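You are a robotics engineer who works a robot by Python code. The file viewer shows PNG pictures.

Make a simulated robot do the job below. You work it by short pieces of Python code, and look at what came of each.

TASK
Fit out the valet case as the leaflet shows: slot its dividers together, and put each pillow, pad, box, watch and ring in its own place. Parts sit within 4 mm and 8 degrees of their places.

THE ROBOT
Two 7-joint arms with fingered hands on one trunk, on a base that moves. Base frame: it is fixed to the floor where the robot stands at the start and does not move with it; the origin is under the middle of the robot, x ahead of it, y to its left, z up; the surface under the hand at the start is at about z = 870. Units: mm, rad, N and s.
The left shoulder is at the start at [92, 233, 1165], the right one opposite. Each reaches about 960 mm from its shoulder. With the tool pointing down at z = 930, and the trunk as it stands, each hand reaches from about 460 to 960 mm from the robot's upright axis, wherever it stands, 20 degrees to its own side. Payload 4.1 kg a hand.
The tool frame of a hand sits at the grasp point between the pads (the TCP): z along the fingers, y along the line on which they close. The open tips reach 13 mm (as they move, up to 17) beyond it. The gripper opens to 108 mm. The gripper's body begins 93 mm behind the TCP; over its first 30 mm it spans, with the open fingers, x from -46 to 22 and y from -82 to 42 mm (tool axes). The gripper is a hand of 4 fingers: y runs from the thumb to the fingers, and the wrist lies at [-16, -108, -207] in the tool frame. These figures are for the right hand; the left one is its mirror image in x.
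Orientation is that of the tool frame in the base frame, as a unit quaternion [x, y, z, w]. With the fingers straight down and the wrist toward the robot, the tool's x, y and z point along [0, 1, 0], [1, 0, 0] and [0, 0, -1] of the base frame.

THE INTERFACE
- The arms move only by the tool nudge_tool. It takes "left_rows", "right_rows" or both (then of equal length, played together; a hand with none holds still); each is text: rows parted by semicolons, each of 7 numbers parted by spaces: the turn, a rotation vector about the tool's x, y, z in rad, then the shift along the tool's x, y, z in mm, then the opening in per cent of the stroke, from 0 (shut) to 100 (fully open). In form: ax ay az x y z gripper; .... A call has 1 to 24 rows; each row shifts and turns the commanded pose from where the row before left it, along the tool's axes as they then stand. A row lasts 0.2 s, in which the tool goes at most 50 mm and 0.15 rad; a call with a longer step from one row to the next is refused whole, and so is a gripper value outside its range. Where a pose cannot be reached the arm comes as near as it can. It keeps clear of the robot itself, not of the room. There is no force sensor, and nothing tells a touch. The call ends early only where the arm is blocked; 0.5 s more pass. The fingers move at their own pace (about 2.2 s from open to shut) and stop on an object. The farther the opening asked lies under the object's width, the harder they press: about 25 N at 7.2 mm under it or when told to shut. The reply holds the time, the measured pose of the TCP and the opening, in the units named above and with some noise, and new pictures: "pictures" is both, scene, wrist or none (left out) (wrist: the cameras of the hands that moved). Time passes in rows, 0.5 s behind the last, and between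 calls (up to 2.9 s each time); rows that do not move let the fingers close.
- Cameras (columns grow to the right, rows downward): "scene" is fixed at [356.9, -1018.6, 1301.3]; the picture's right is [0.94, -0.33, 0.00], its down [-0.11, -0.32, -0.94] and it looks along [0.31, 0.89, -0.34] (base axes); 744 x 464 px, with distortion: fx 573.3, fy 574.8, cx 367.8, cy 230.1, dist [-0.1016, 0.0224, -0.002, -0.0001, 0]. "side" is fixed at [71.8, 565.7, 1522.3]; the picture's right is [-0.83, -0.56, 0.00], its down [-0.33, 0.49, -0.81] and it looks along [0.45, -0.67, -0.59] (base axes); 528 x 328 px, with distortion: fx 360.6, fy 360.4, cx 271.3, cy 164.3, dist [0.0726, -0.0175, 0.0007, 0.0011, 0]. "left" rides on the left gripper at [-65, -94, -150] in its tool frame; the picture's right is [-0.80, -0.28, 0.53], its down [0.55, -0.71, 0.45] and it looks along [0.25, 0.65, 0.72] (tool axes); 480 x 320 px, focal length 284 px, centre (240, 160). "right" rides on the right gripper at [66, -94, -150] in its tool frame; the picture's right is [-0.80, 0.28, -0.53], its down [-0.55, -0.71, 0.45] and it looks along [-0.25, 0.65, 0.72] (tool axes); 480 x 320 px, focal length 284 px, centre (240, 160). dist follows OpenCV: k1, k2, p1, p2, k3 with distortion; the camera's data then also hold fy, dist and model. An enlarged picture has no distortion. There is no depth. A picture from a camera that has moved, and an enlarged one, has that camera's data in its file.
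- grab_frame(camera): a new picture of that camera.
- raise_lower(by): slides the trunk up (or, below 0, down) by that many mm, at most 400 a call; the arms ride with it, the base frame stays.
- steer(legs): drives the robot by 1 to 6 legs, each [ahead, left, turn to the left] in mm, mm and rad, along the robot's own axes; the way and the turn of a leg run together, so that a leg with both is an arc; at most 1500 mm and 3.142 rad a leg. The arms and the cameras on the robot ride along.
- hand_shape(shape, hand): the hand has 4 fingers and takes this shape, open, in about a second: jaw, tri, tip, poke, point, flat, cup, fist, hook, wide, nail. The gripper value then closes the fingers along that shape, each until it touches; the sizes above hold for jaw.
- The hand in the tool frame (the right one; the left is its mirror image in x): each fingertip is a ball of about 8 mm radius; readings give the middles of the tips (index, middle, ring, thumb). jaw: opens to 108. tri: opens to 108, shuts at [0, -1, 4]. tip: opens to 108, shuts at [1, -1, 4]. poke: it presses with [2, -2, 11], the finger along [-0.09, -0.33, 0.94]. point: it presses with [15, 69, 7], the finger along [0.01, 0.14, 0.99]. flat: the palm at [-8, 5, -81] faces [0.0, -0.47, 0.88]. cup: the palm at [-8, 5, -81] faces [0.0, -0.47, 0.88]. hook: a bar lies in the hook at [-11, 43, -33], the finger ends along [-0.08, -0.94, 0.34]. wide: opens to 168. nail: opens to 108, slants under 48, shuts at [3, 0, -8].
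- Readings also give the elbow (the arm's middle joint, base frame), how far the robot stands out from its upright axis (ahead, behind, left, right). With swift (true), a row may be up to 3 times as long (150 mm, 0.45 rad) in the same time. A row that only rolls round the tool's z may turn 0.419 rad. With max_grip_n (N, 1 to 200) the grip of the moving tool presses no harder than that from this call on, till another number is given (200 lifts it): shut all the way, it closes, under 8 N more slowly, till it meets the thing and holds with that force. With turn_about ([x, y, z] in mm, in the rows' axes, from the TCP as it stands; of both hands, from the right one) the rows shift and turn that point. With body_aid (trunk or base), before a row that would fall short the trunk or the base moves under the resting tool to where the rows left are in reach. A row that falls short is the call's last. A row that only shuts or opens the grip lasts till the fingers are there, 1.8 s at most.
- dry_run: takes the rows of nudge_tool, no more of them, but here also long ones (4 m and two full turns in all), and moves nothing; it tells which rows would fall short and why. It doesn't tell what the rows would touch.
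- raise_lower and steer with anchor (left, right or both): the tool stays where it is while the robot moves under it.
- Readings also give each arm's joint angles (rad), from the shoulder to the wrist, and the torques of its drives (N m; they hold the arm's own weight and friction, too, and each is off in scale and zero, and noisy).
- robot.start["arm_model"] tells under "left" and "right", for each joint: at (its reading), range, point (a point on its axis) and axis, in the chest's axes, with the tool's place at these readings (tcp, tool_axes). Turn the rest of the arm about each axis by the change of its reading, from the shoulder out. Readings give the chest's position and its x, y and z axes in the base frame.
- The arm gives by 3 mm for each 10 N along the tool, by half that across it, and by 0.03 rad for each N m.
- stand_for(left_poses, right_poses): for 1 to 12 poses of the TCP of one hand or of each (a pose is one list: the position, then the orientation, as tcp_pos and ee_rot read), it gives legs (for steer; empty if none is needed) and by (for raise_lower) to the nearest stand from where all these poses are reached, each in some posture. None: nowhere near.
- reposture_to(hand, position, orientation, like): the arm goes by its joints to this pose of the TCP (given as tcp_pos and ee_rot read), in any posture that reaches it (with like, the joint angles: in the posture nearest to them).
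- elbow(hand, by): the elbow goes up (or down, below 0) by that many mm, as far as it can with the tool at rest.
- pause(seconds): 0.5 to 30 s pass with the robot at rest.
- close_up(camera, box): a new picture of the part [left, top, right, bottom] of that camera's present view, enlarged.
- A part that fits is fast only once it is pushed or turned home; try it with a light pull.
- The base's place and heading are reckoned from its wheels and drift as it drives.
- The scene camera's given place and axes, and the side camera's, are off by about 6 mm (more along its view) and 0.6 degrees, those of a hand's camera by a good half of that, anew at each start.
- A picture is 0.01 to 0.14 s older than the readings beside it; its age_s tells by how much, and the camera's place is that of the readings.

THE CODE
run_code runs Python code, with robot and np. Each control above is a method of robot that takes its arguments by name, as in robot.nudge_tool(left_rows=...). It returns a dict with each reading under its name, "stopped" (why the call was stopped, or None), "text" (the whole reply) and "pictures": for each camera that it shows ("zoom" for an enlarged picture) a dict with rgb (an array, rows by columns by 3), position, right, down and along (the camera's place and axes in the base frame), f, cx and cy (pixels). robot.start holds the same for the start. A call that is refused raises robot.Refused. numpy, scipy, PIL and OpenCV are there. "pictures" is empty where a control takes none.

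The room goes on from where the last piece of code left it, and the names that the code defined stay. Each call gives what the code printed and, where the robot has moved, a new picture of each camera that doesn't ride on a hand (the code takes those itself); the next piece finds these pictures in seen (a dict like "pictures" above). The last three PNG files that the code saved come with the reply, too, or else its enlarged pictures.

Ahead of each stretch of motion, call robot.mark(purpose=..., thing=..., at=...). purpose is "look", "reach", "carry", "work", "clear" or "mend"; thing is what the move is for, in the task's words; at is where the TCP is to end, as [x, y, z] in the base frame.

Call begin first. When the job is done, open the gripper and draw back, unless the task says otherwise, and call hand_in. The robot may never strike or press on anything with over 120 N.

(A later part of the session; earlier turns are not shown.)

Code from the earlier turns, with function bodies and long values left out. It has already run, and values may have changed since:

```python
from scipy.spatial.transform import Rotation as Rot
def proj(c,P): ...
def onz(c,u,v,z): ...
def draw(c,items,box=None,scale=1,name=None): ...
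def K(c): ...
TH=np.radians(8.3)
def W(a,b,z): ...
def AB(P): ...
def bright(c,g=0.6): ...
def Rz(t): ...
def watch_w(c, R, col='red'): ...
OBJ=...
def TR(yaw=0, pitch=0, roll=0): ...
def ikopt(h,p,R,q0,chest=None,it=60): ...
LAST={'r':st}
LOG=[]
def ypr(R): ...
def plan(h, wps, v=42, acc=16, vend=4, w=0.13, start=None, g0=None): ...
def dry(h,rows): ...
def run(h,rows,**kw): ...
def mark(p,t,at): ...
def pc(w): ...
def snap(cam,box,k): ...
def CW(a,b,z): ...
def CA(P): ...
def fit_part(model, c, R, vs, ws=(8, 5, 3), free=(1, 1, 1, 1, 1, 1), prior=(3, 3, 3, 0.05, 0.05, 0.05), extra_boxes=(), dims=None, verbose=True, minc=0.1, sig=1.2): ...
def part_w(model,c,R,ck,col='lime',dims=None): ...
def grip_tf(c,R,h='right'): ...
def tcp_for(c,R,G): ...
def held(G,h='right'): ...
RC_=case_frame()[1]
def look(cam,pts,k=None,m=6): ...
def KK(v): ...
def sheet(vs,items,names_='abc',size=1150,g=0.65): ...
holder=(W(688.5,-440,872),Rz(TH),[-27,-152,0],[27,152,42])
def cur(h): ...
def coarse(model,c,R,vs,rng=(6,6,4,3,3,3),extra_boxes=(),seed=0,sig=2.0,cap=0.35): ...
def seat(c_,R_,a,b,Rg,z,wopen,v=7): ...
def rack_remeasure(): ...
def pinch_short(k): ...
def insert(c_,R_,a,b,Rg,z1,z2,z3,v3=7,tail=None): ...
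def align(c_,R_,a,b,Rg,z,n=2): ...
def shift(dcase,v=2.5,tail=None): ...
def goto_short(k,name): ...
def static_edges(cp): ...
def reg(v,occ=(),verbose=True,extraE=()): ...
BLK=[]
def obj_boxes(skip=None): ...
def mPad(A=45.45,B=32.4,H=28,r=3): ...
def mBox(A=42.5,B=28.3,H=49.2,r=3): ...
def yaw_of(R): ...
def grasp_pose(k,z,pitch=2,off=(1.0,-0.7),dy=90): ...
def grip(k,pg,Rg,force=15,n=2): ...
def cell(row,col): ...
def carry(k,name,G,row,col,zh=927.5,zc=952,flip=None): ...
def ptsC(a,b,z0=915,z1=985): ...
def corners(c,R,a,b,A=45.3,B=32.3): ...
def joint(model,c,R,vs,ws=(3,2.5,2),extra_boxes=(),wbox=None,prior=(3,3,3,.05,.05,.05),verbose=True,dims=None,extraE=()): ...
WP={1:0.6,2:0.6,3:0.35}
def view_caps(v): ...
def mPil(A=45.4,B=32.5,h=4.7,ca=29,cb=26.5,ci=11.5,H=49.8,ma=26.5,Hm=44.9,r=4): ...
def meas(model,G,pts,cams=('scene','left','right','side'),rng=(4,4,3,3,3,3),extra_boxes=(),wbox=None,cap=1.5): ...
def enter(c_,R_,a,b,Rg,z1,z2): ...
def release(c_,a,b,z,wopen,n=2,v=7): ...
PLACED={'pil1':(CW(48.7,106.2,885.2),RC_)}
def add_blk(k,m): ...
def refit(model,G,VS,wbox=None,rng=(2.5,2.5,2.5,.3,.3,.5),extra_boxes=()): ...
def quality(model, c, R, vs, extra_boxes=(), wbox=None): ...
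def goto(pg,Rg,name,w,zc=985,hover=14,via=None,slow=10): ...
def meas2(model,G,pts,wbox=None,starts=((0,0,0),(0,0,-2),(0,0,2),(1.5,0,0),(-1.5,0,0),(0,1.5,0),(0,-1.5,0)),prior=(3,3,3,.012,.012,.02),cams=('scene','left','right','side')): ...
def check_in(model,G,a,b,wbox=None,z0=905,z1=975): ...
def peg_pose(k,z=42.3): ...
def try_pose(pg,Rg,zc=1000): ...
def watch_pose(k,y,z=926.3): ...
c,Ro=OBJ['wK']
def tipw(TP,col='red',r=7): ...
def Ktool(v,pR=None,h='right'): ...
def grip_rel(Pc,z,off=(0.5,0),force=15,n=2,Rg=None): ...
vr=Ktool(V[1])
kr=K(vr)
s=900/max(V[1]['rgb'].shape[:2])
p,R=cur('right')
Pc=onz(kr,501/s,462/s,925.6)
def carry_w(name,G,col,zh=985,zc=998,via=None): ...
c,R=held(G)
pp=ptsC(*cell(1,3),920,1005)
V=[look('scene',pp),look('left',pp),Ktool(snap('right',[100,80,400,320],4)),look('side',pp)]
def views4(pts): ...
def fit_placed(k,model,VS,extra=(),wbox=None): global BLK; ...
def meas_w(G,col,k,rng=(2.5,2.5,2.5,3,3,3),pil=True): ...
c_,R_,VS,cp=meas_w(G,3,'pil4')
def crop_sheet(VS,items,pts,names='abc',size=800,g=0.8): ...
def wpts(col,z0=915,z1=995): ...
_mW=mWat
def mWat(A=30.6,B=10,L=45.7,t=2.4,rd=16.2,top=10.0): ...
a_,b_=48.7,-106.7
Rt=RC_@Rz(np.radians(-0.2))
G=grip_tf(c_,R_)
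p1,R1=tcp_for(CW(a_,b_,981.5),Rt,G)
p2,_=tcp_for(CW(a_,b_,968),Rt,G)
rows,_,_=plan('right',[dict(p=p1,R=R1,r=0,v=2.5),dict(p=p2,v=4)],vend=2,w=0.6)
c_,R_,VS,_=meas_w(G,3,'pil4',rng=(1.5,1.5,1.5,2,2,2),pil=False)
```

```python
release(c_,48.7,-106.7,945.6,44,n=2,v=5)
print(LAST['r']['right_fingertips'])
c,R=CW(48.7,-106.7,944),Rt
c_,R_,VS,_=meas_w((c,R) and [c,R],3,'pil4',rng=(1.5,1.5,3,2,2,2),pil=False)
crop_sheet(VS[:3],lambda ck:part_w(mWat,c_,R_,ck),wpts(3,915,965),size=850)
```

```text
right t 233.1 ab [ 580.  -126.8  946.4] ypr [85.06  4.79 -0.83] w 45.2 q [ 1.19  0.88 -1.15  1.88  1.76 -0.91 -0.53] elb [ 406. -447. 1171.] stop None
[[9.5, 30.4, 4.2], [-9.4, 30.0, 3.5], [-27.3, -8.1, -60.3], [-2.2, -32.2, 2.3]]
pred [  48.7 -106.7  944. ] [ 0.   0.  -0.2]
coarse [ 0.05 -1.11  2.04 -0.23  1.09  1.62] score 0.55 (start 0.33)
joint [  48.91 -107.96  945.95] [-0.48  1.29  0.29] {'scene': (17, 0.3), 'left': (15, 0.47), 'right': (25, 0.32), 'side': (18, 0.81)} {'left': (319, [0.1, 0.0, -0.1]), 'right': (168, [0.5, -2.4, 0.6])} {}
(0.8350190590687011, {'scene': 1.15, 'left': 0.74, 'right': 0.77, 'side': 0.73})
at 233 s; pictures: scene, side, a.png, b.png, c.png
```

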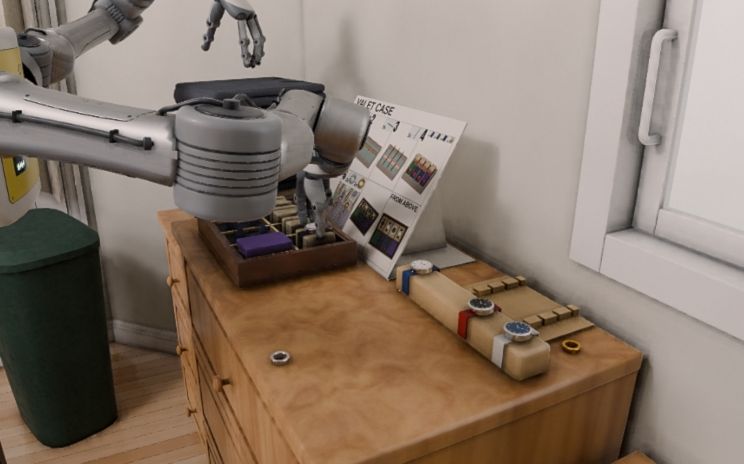

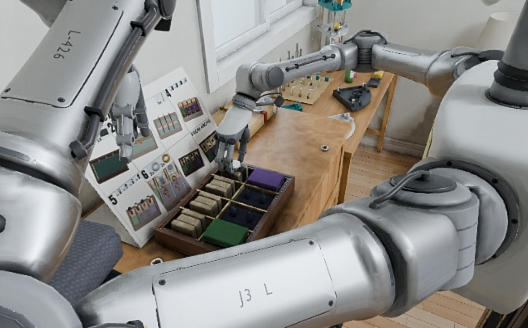

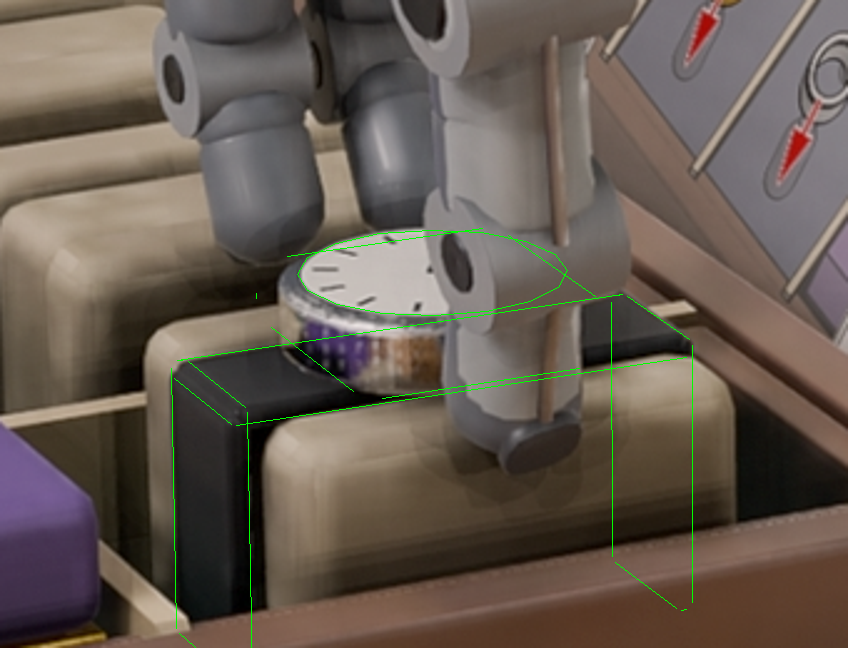

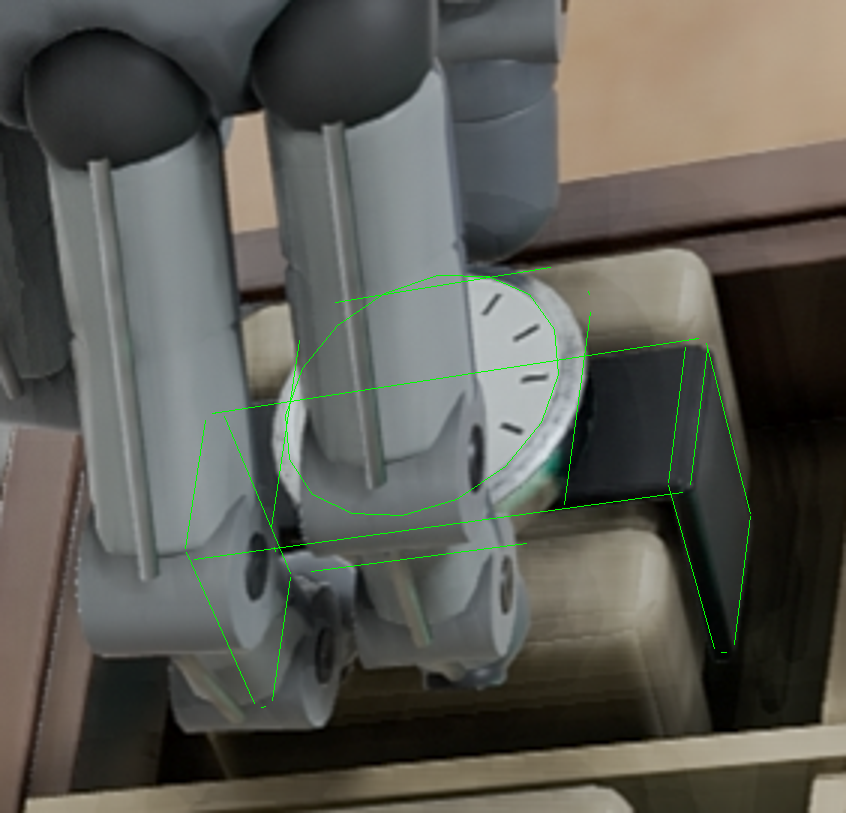

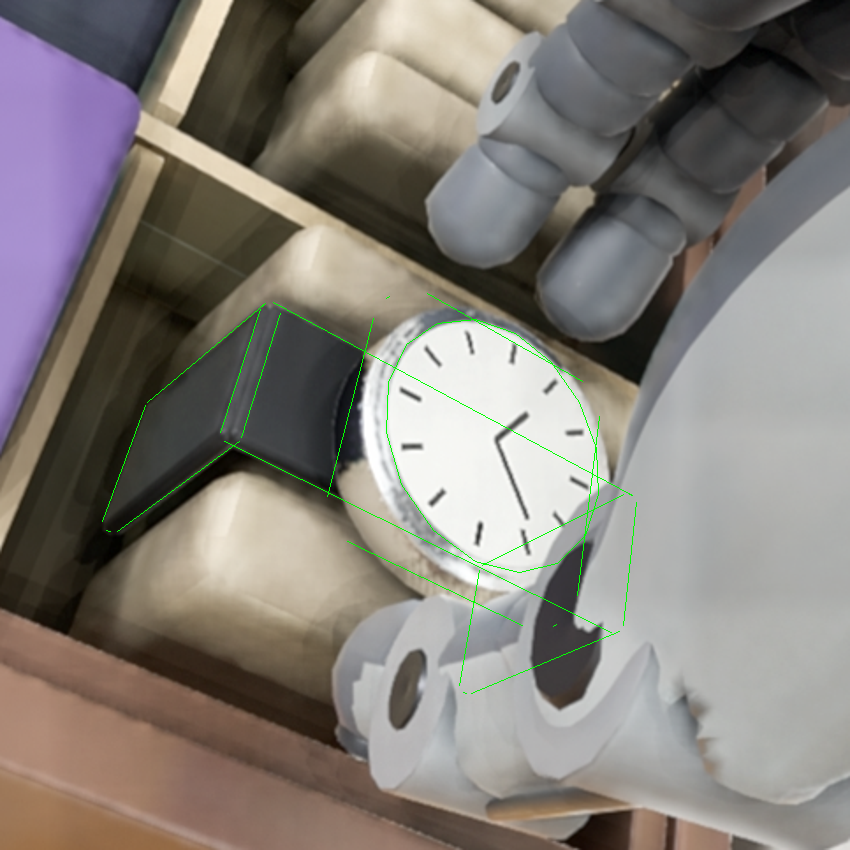

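```python
PLACED['wK']=(c_.copy(),R_.copy()); add_blk('wK',mWat)
pg,Rg=watch_pose('wB',107); pg=pg+W(0,-1.5,0)-W(0,0,0)
ok=goto(pg,Rg,'blue-strap watch',46,zc=980,hover=17,via=[dict(p=W(625,-310,980),R=TR(102,2),r=45,g=pc(46))])
c,Ro=OBJ['wB']; pp=[c+Ro@np.array([x,y,z]) for x in(-40,40) for y in(-40,40) for z in(-50,25)]
V=[look('scene',pp+[W(700,-250,1000)]),Ktool(look('right',pp,k=5)),look('side',pp+[W(700,-250,1000)])]
p,R=cur('right'); TP=p+np.array(LAST['r']['right_fingertips'])@R.T
sheet(V,lambda ck:watch_w(c,Ro,'lime')+tipw(TP),size=900,g=0.9); print([v['rgb'].shape for v in V])
```

```text
12 every row is in reach

right t 236.6 ab [ 687.4 -324.6  941.9] ypr [107.24   1.92   0.15] w 45.1 q [ 1.29  0.67 -0.98  0.85  2.01 -1.65 -1.58] elb [ 449. -370. 1176.] stop None
err [-0.   1.3 -1. ]
[(671, 744, 3), (940, 992, 3), (328, 528, 3)]
at 237 s; pictures: scene, side, a.png, b.png, c.png
```

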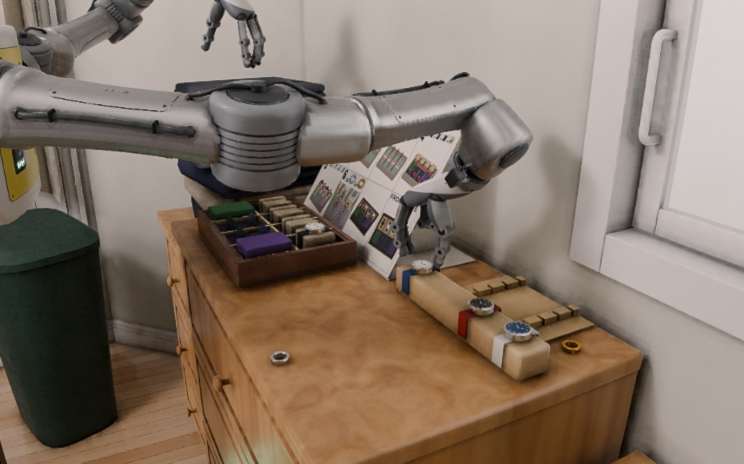

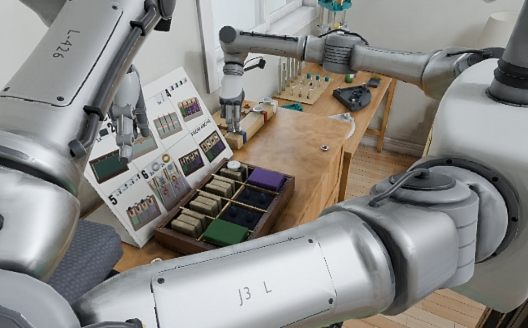

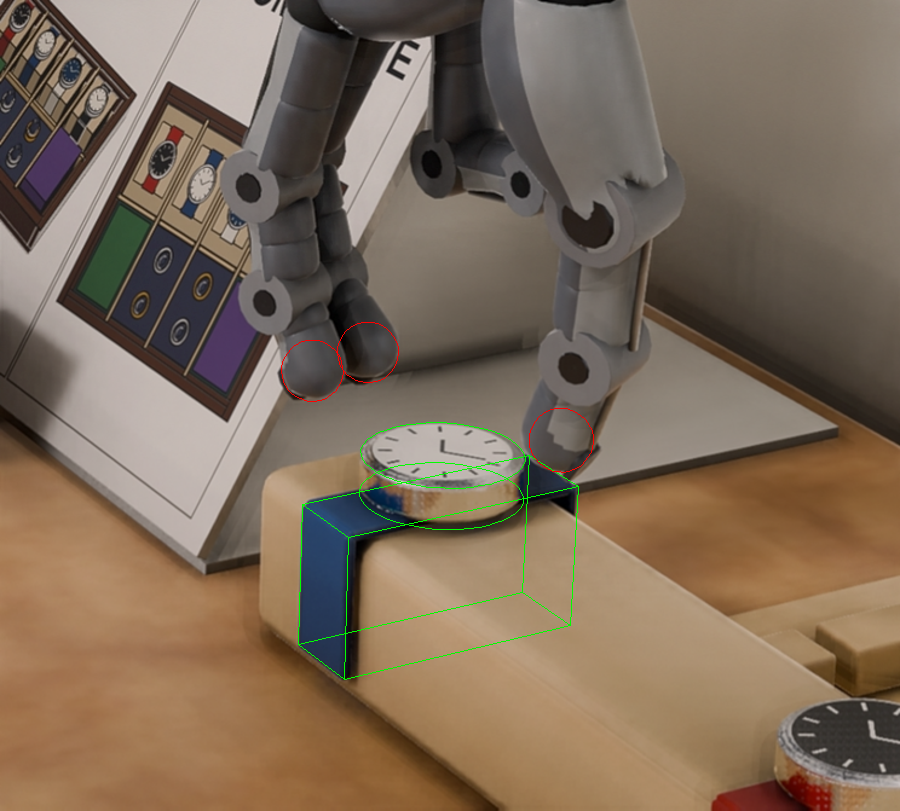

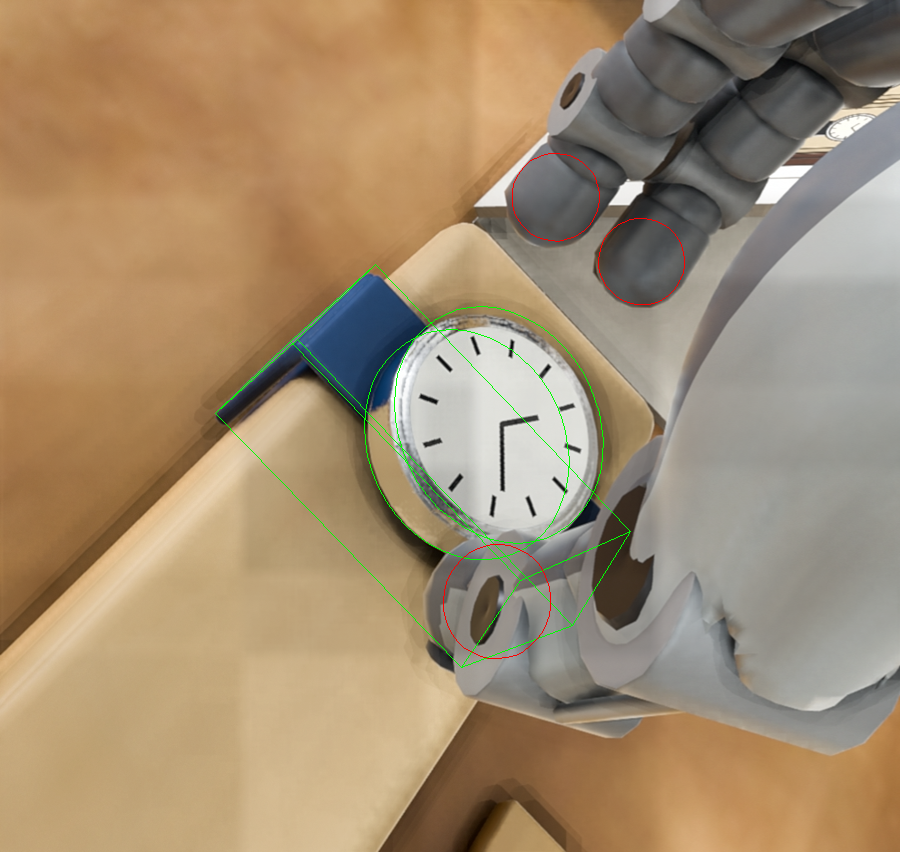

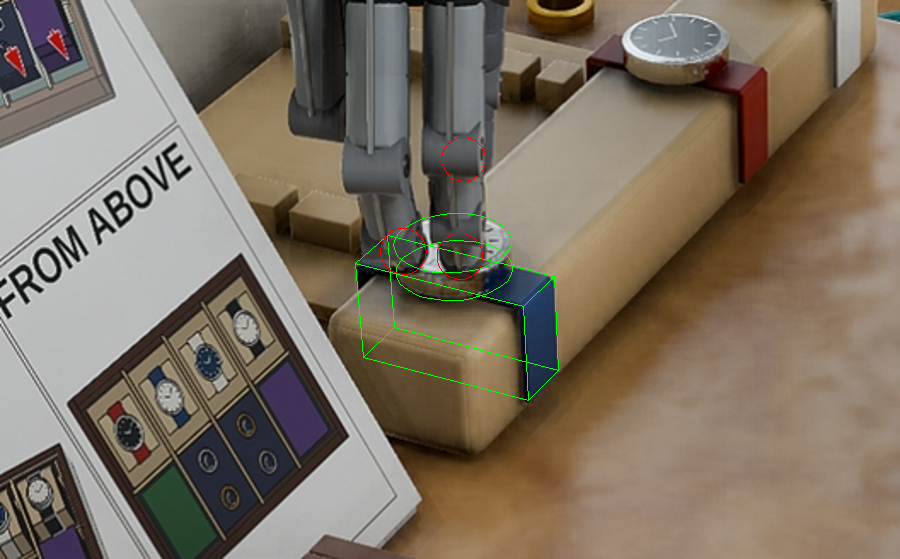

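```python
kr=K(V[1]); s=900/992; Pc=onz(kr,501.5/s,424/s,925.7); print(AB(Pc)-AB(p))
grip_rel(Pc,926.2)
V=[look('scene',pp),Ktool(look('right',pp,k=5)),look('side',pp)]
sheet(V[:2],lambda ck:watch_w(c,Ro,'lime'),size=800,g=0.9); print([v['rgb'].shape for v in V])
```

```text
[  0.62927447  -0.55560304 -16.56765289]
right t 239.0 ab [ 687.7 -325.5  926.5] ypr [107.24   1.92   0.15] w 32.3 q [ 1.28  0.65 -0.98  0.82  2.   -1.64 -1.61] elb [ 448. -364. 1171.] stop None
[[9.3, 23.3, 3.6], [-9.7, 23.8, 4.0], [-26.0, -7.9, -63.0], [-1.7, -23.5, 2.7]]
[(486, 744, 3), (990, 1032, 3), (328, 528, 3)]
at 239 s; pictures: scene, side, a.png, b.png
```

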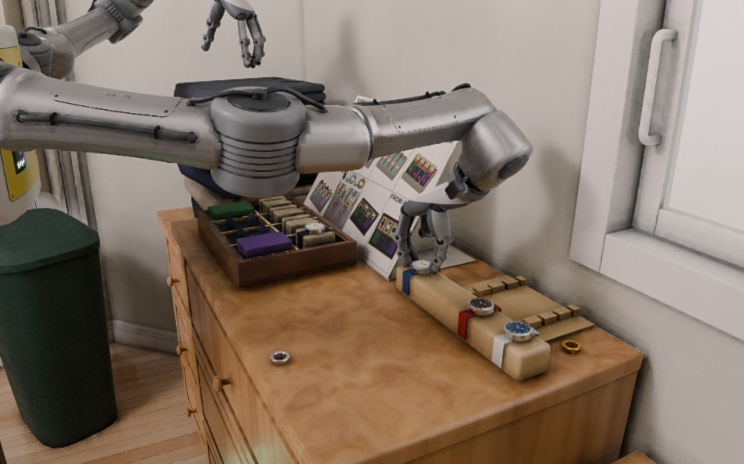

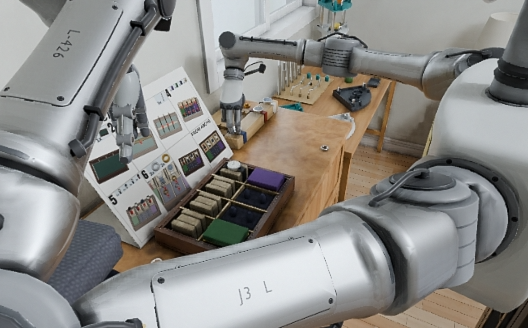

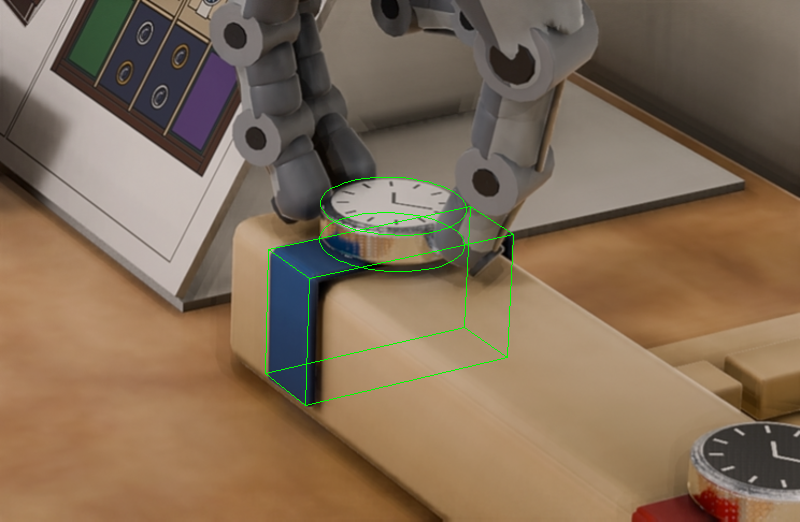

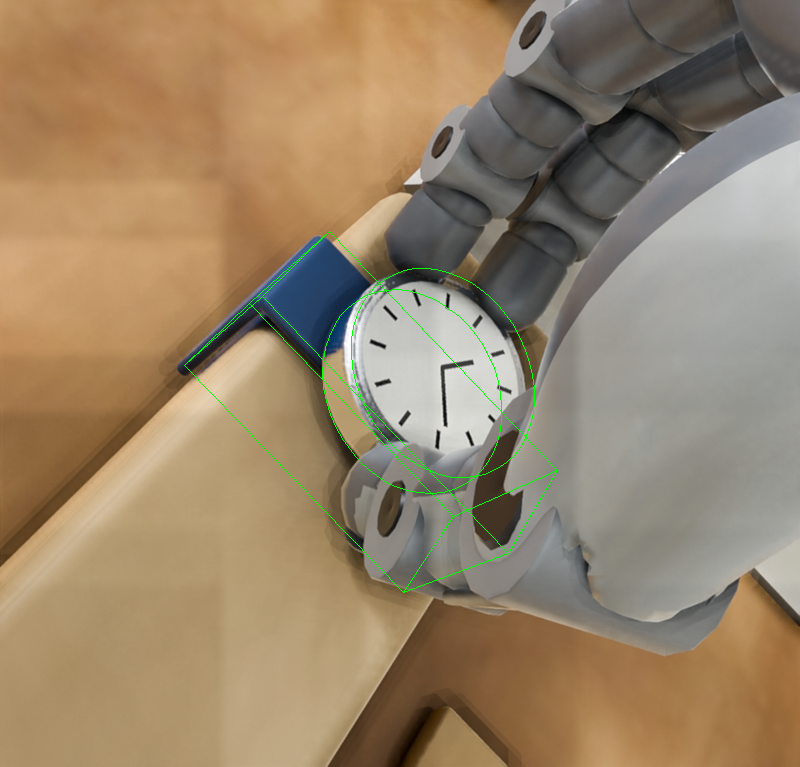

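```python
kr=K(V[1]); s=800/1032; p,R=cur('right'); Pc=onz(kr,442.5/s,368/s,925.6); G=grip_tf(Pc,Ro); print(G[0])
OBJ.pop('wB'); carry_w('blue-strap watch',G,1,zh=986,zc=1006,via=[dict(p=W(605,-265,1007),r=50)])
c_,R_,VS,cp=meas_w(G,1,'pil2')
crop_sheet(VS[:3],lambda ck:part_w(mWat,c_,R_,ck)+part_w(mPil,*cp,ck,'red'),wpts(1),size=850)
```

```text
[-0.66493672  0.49414886  1.74618483]
[580.6  15.6 987.7] [107.9   1.9   0.2]
19 every row is in reach

right t 244.1 ab [580.   15.  986.7] ypr [107.6    1.92   0.15] w 0.0 q [ 1.39  0.51 -1.14  1.6   1.92 -1.16 -0.76] elb [ 466. -299. 1190.] stop None
pred [ 48.34  35.51 985.25] [ 0.03 -0.07 -0.19]
coarse [ 0.61 -2.43  2.38 -1.95  0.29 -0.08] score 0.35 (start 0.26)
joint [ 49.5   33.81 987.5 ] [-3.11  0.53 -0.35] {'scene': (12, 0.62), 'left': (6, 1.02), 'right': (17, 0.9), 'side': (11, 0.39)} {'left': (281, [0.3, 0.2, -0.2]), 'right': (166, [1.9, 2.7, 0.1])} {}
(0.5611290531991731, {'scene': 0.45, 'left': 0.34, 'right': 1.11, 'side': 0.49})
joint [ 48.51  35.88 885.36] [ 0.01  0.   -0.35] {'scene': (20, 0.9), 'left': (27, 0.42), 'right': (35, 0.25), 'side': (22, 0.77)} {'left': (281, [0.3, 0.2, -0.2]), 'right': (165, [1.8, 2.7, 0.0])} {}
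at 249 s; pictures: scene, side, a.png, b.png, c.png
```

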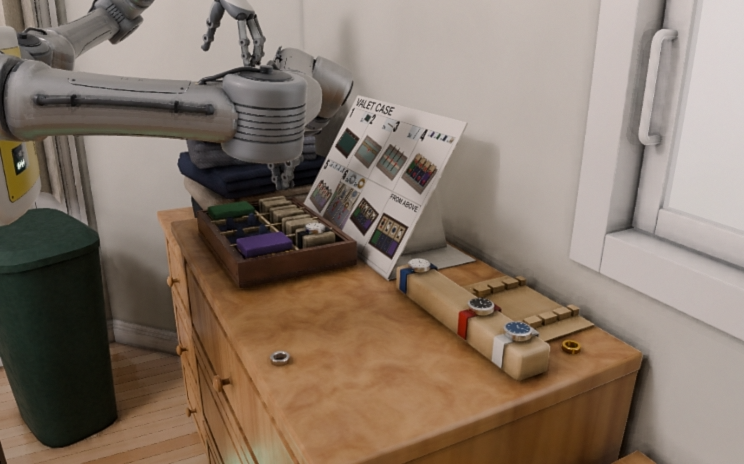

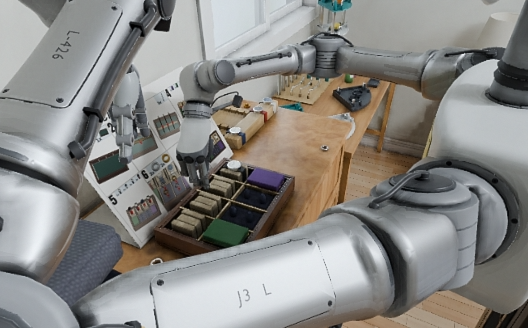

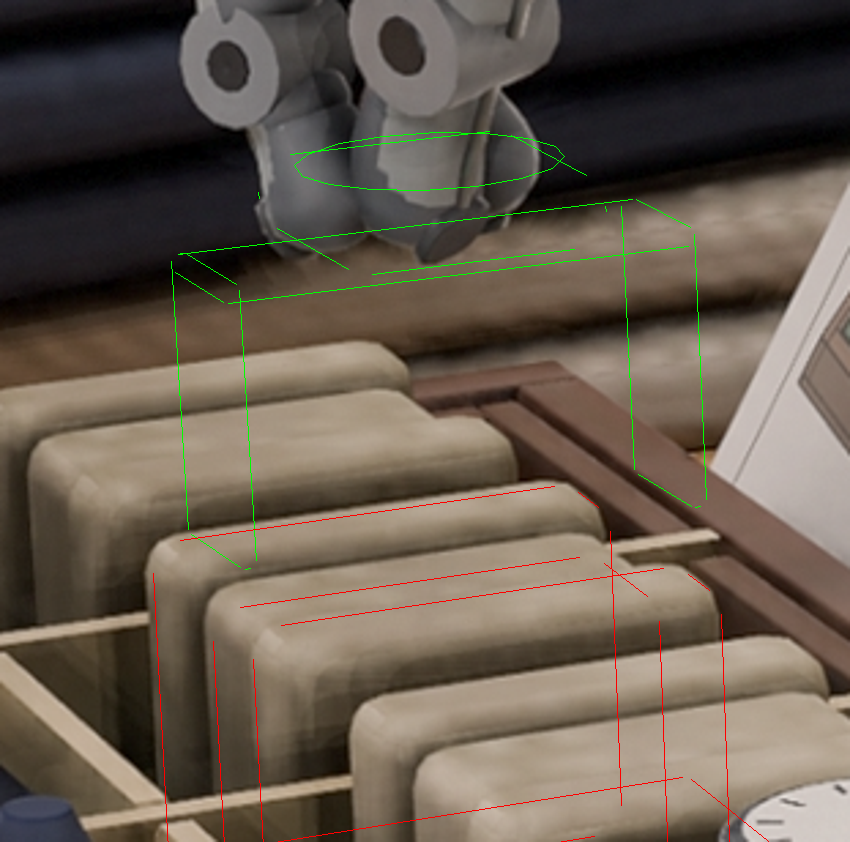

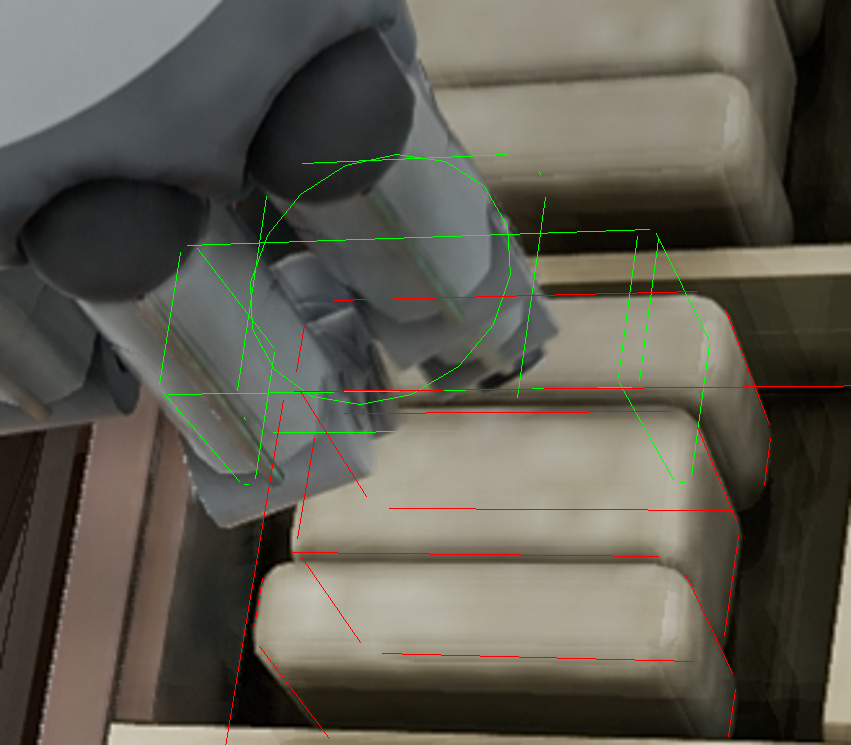

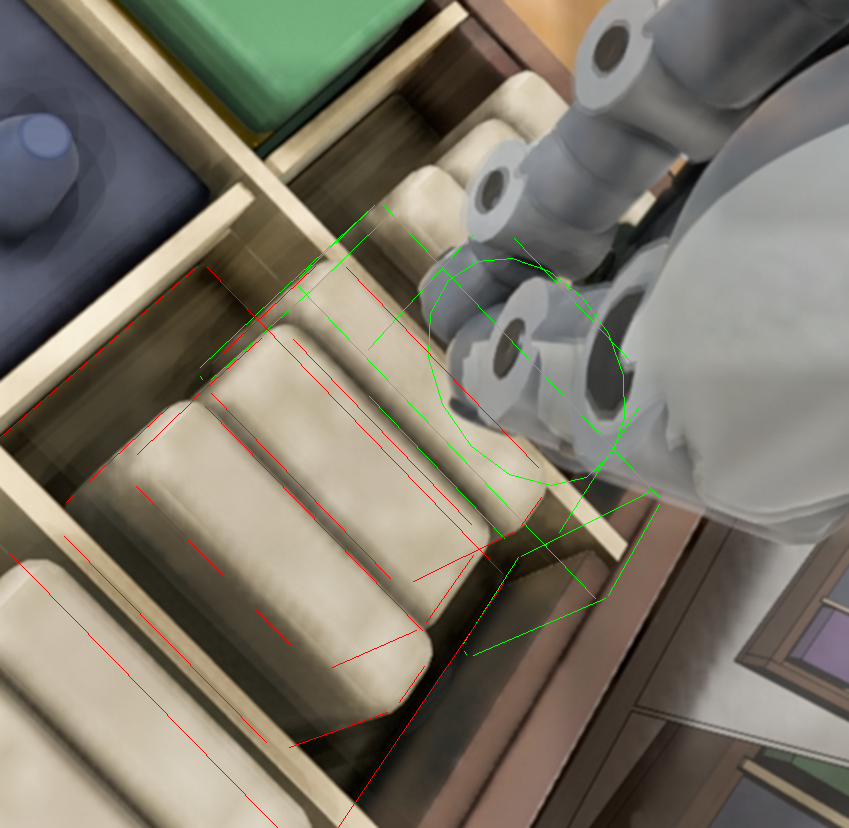

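```python
c=W(688.4,-320,925.5); Ro=Rz(TH); pp=[c+Ro@np.array([x,y,z]) for x in(-45,45) for y in(-40,45) for z in(-55,15)]
V=[look('scene',pp),look('side',pp)]
sheet(V,lambda ck:watch_w(W(688.4,-324,925.5),Ro,'lime'),size=1100,g=0.9); print([v['rgb'].shape for v in V])
for L in LOG[-9:]: print(L['t'],AB(np.array(L['right_tcp_pos'])).round(1),L['right_grip_width'],L['right_fingertips'],np.round(L['right_joint torques'],1))
```

```text
[(481, 744, 3), (328, 528, 3)]
217.3 [ 485.3 -127.9  932.4] 62.6 [[8.7, 39.0, 4.7], [-8.9, 38.4, 3.7], [-27.1, -5.4, -71.8], [-3.6, -40.3, 2.1]] [30.2 12.   8.5  2.4 -0.3  1.   0.1]
221.4 [ 686.9 -401.8  943.3] 46.9 [[8.9, 31.0, 3.7], [-8.5, 31.1, 4.2], [-27.1, -7.7, -59.7], [-2.7, -31.6, 2.6]] [40.3 17.   6.4  2.6  0.1  0.4  0.3]
224.0 [ 687.5 -403.1  926.2] 33.4 [[9.0, 21.8, 4.1], [-9.7, 23.3, 4.3], [-26.1, -7.9, -62.2], [-2.4, -24.8, 3.4]] [40.6 16.2  6.6  3.   0.3  0.3  0.2]
228.5 [ 581.6 -123.8  985.7] 30.3 [[9.2, 21.1, 3.2], [-9.8, 21.9, 3.4], [-26.8, -3.9, -70.9], [-1.6, -23.8, 2.9]] [36.4 11.   9.4  1.8 -0.3  1.   0.2]
230.2 [ 582.4 -126.4  968.7] 30.6 [[9.2, 21.1, 3.2], [-9.8, 21.9, 3.4], [-26.8, -3.9, -70.9], [-1.6, -23.8, 2.9]] [35.1 11.5  9.3  2.3 -0.3  1.1  0.2]
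233.1 [ 580.  -126.8  946.4] 45.2 [[9.5, 30.4, 4.2], [-9.4, 30.0, 3.5], [-27.3, -8.1, -60.3], [-2.2, -32.2, 2.3]] [34.8 11.8  9.1  2.4 -0.2  1.   0.2]
236.6 [ 687.4 -324.6  941.9] 45.1 [[9.3, 31.3, 3.7], [-8.7, 30.3, 3.9], [-27.3, -8.1, -60.3], [-3.1, -31.2, 3.2]] [42.4 15.   5.3  3.6  0.2  0.2  0.3]
239.0 [ 687.7 -325.5  926.5] 32.3 [[9.3, 23.3, 3.6], [-9.7, 23.8, 4.0], [-26.0, -7.9, -63.0], [-1.7, -23.5, 2.7]] [42.  15.3  5.6  3.4  0.3  0.1  0.2]
244.1 [580.   15.  986.7] 0.0 [[9.0, 7.6, 4.9], [-10.0, 1.2, 3.1], [-26.7, -3.9, -67.8], [1.9, -1.8, 3.6]] [38.  10.4  8.9  1.9 -0.2  0.8  0.2]
at 252 s; pictures: a.png, b.png
```

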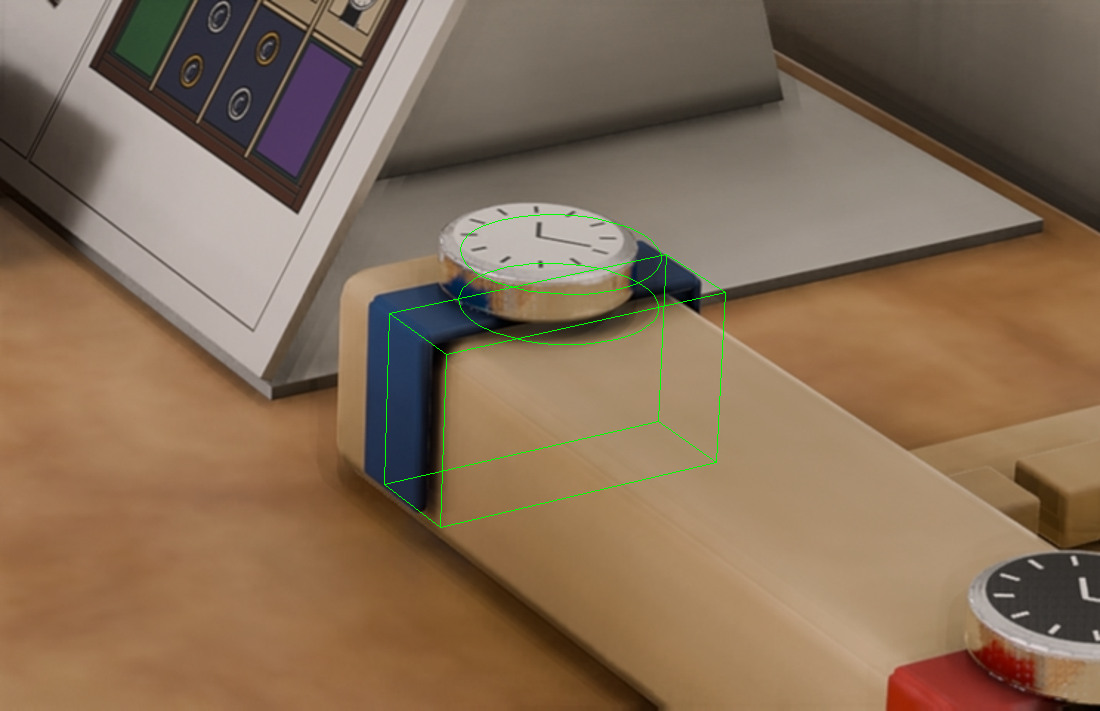

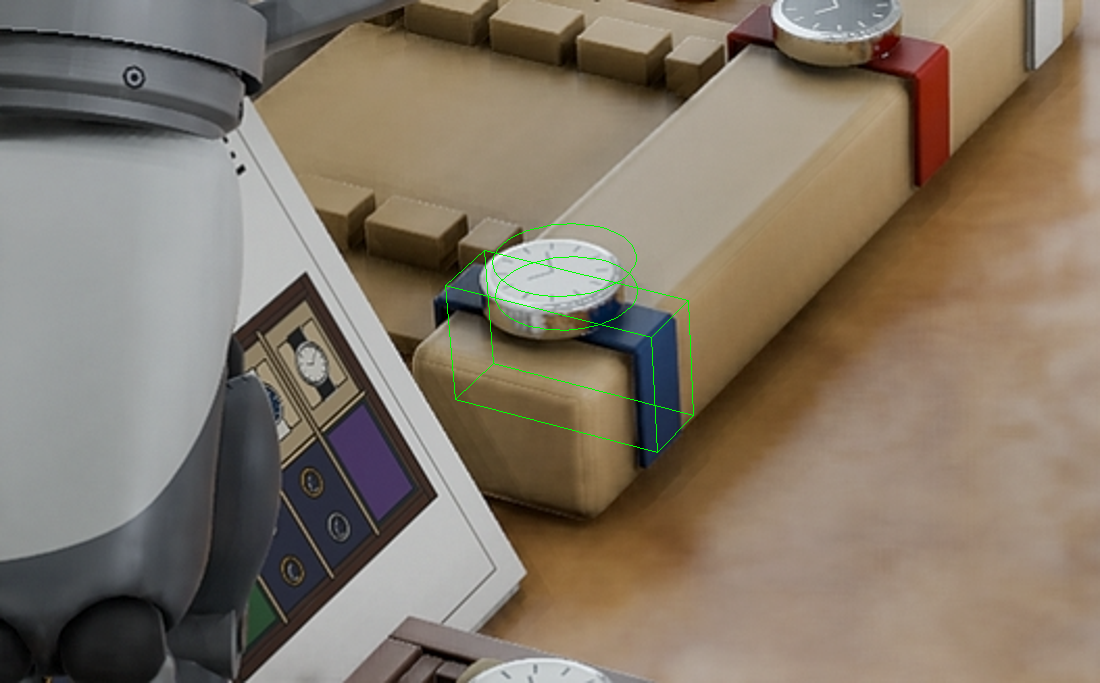

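```python
c1,R1=coarse(mWat,W(688.4,-315.5,925.5),Rz(TH),V,rng=(2,4,1,2,2,3),extra_boxes=[holder],cap=1.5,sig=1.6)
c1,R1,_=fit_part(mWat,c1,R1,V,ws=(3,2.5),extra_boxes=[holder],prior=(2,2,.5,.01,.01,.03))
OBJ['wB']=(c1,R1); print(AB(c1),yaw_of(R1))
sheet(V,lambda ck:part_w(mWat,c1,R1,ck),size=800,g=0.9)
q0=np.array(LAST['r']['right_joint angles'])
for nm,P in (('wB',W(688.4,-315.5,914)),('wR',W(688.5,-478,914)),('wW',W(688.5,-556,914)),('c1',CW(48.5,35.5,934)),('c1h',CW(48.5,35.5,995)),('c0',CW(48.5,106.5,934)),('c0h',CW(48.5,106.5,995)),('c2',CW(48.5,-35.5,934))):
    q,e1,e2,m=ikopt('right',P,TR(0,2),q0,it=40); print(nm,q.round(2),round(e1,1),round(e2,3),m.min().round(2),m.argmin())
```

```text
coarse [-0.13 -0.34  0.45 -1.85  0.47 -2.83] score 0.67 (start 0.63)
fit n=56 med=0.63 in=0.98 case [ 151.5  -298.83  926.41] ab [ 688.1 -316.7  926.4] rot(deg xyz vs case) [-1.14  0.33 -4.85] {} sd [0.206 0.303 0.156 0.011 0.006 0.014]
[ 688.06743627 -316.74952155  926.4063771 ] -4.167875131030101
wB [ 1.01  0.96 -1.16  1.79  0.72 -1.05  1.06] 0.0 0.0 0.72 3
wR [ 0.95  1.14 -1.09  1.61  0.98 -0.82  0.71] 0.0 0.0 0.91 3
wW [ 0.95  1.17 -1.07  1.44  1.18 -0.74  0.44] 0.0 0.0 1.07 3
c1 [ 1.45  0.45 -1.59  1.99  0.69 -1.44  1.85] 0.0 0.0 0.52 3
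c1h [ 1.62  0.5  -1.59  2.05  0.84 -1.41  1.88] 0.0 0.0 0.47 3
c0 [ 1.54  0.28 -1.62  1.86  0.76 -1.43  1.91] 0.0 0.0 0.58 5
c0h [ 1.71  0.33 -1.61  1.91  0.91 -1.39  1.93] 0.0 0.0 0.61 3
c2 [ 1.34  0.62 -1.52  2.09  0.62 -1.44  1.74] 0.0 0.0 0.42 3
at 252 s; pictures: a.png, b.png
```

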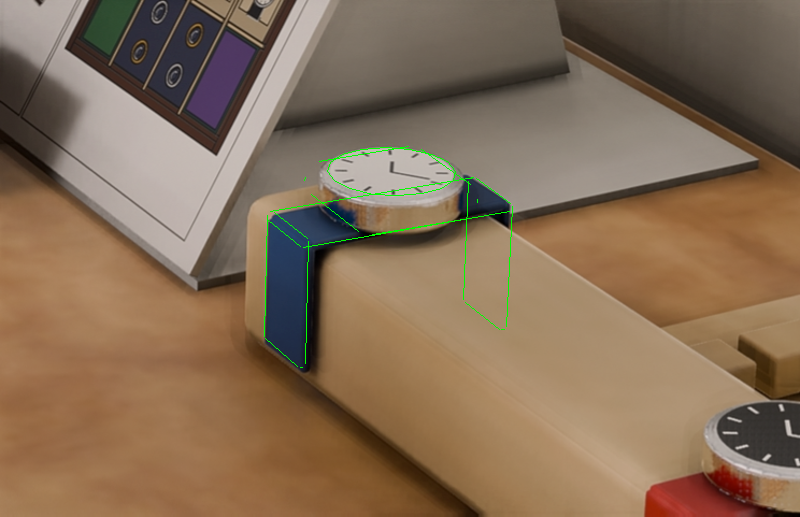

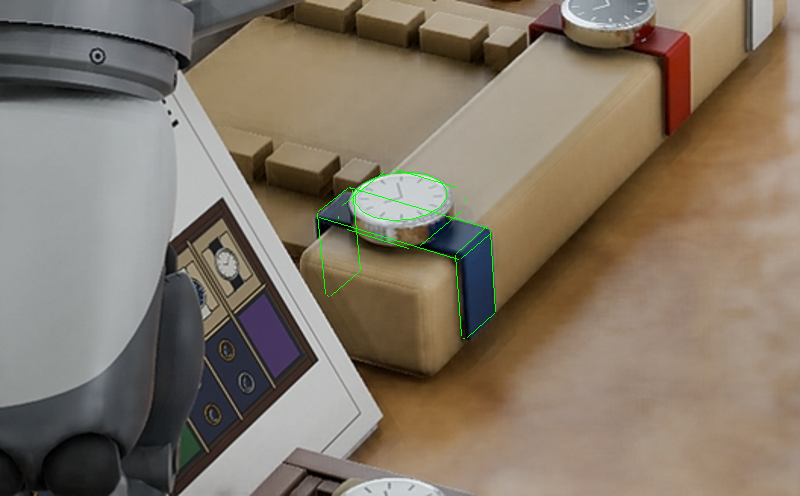

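```python
def strap_pose(k,dz=-11.5,pitch=2):
    c,Ro=OBJ[k]; y=yaw_of(Ro); return np.array([c[0],c[1],925.7+dz])+TR(y)@np.array([0.5,0.3,0]),TR(y,pitch)
c,Ro=OBJ['wB']; OBJ['wB']=(np.r_[c[:2],925.7],Rz(TH+np.radians(-3.5)))
pg,Rg=strap_pose('wB'); print(AB(pg),ypr(Rg))
p,R=cur('right')
wps=[dict(p=W(612,-300,985),R=TR(12,2),r=45,g=pc(74)),dict(p=np.r_[pg[:2],975],R=Rg,r=25),dict(p=pg+[0,0,18],v=16)]
rows,PPp,_=plan('right',wps,v=44,w=0.14); d=dry('right',rows)['text']; print(len(rows),d[:22]); print(np.array([AB(x) for x in PPp]).round(0).tolist())
if d.startswith('every'):
    mark('mend','blue-strap watch',pg); run('right',rows)
c,Ro=OBJ['wB']; pp=[c+Ro@np.array([x,y,z]) for x in(-55,55) for y in(-35,35) for z in(-50,25)]
V=[look('scene',pp),Ktool(look('right',pp,k=5)),look('side',pp)]
p,R=cur('right'); TP=p+np.array(LAST['r']['right_fingertips'])@R.T
sheet(V,lambda ck:part_w(mWat,c,Ro,ck)+tipw(TP),size=900,g=0.9); print([v['rgb'].shape for v in V])
```

```text
[ 688.39740098 -316.26876872  914.2       ] [-3.50000000e+00  2.00000000e+00 -3.10495578e-17]
19 every row is in reach

[[580.0, 16.0, 987.0], [581.0, 7.0, 987.0], [583.0, -10.0, 987.0], [586.0, -35.0, 987.0], [588.0, -61.0, 987.0], [591.0, -87.0, 986.0], [593.0, -112.0, 986.0], [596.0, -138.0, 986.0], [598.0, -164.0, 986.0], [601.0, -190.0, 986.0], [604.0, -216.0, 986.0], [606.0, -242.0, 985.0], [609.0, -267.0, 985.0], [618.0, -287.0, 984.0], [640.0, -305.0, 981.0], [668.0, -312.0, 977.0], [682.0, -315.0, 971.0], [688.0, -316.0, 957.0], [688.0, -316.0, 941.0], [688.0, -316.0, 932.0]]
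right t 259.0 ab [ 689.8 -316.9  934.4] ypr [-3.35  2.18 -0.18] w 73.6 q [ 1.1   1.   -1.23  1.83  0.75 -1.09  1.18] elb [ 372. -488. 1154.] stop None
[(483, 744, 3), (1023, 986, 3), (328, 528, 3)]
at 259 s; pictures: scene, side, a.png, b.png, c.png
```

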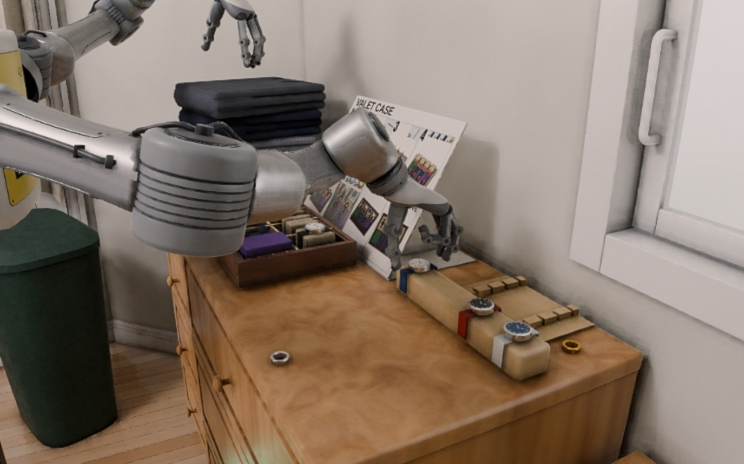

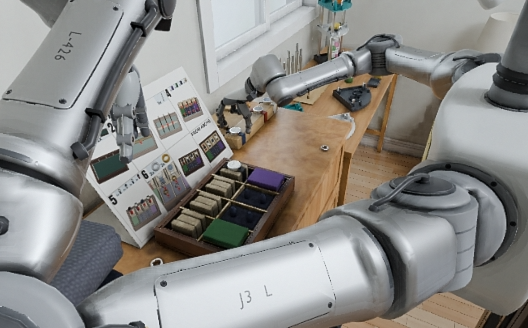

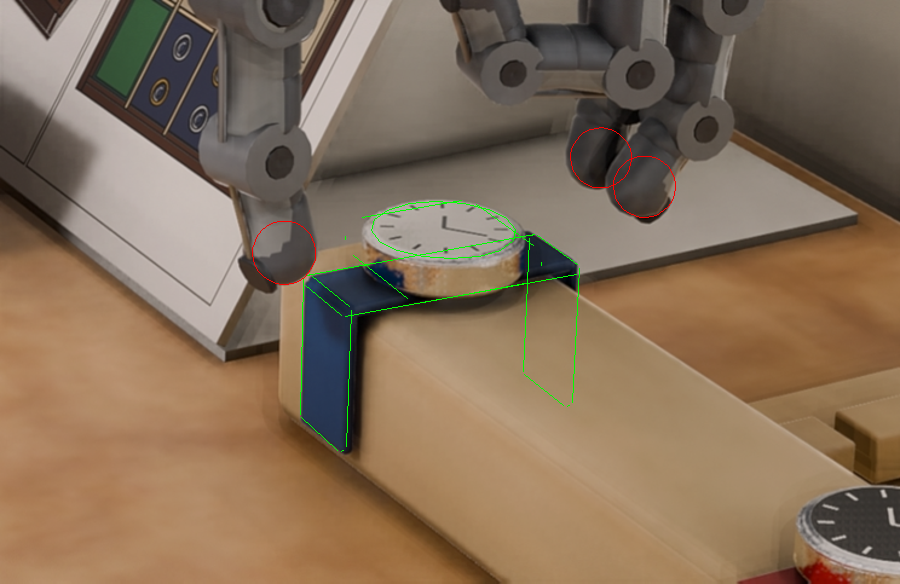

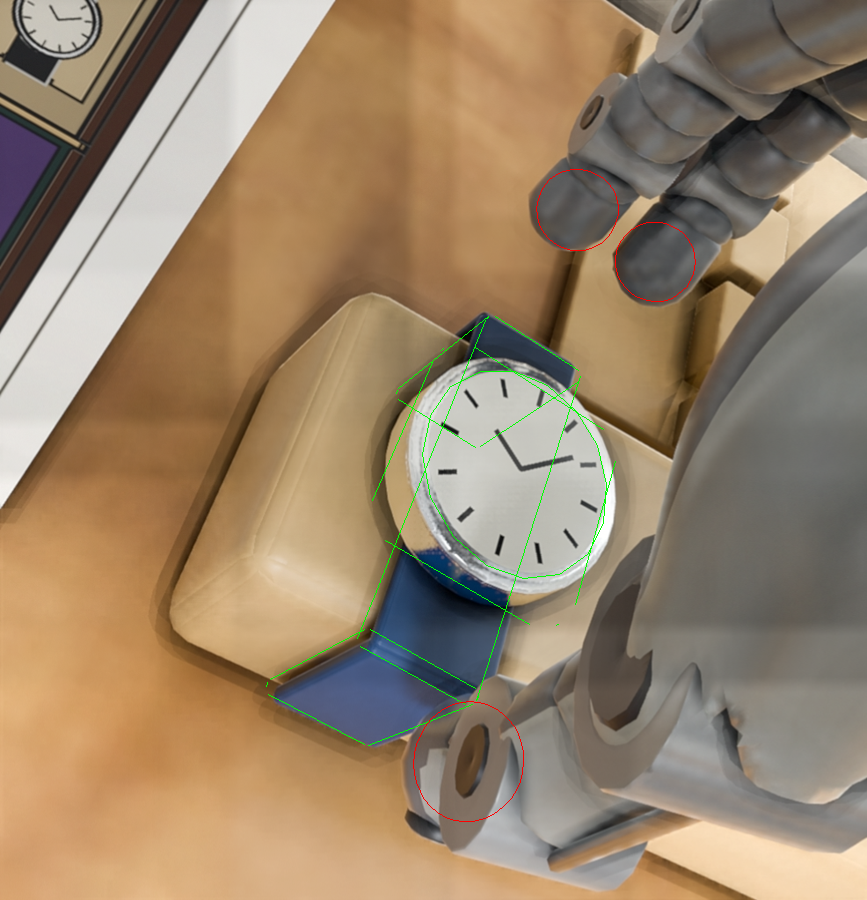

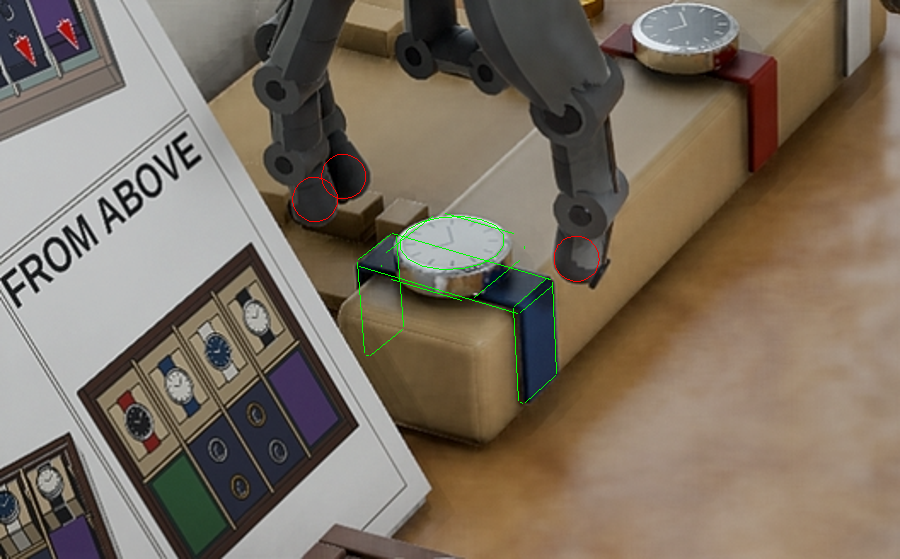

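```python
kr=K(V[1]); s=900/1023; Pc=onz(kr,521.5/s,468/s,925.9); print(AB(Pc)-AB(p))
grip_rel(Pc,913.8,off=(0.4,0.5),force=12)
V=[look('scene',pp),Ktool(look('right',pp,k=5)),look('side',pp)]
sheet(V,lambda ck:part_w(mWat,c,Ro,ck),size=800,g=0.9); print([v['rgb'].shape for v in V])
```

```text
[-1.15701659  0.21775571 -8.57725282]
right t 261.8 ab [ 688.9 -315.8  913.5] ypr [-3.35  2.18 -0.18] w 56.1 q [ 1.06  0.97 -1.24  1.81  0.69 -1.06  1.19] elb [ 370. -482. 1142.] stop None
[[9.2, 34.5, 5.5], [-9.9, 35.6, 4.0], [-26.5, -6.7, -66.4], [-3.0, -37.2, 3.0]]
[(483, 744, 3), (1106, 1041, 3), (328, 528, 3)]
at 262 s; pictures: scene, side, a.png, b.png, c.png
```

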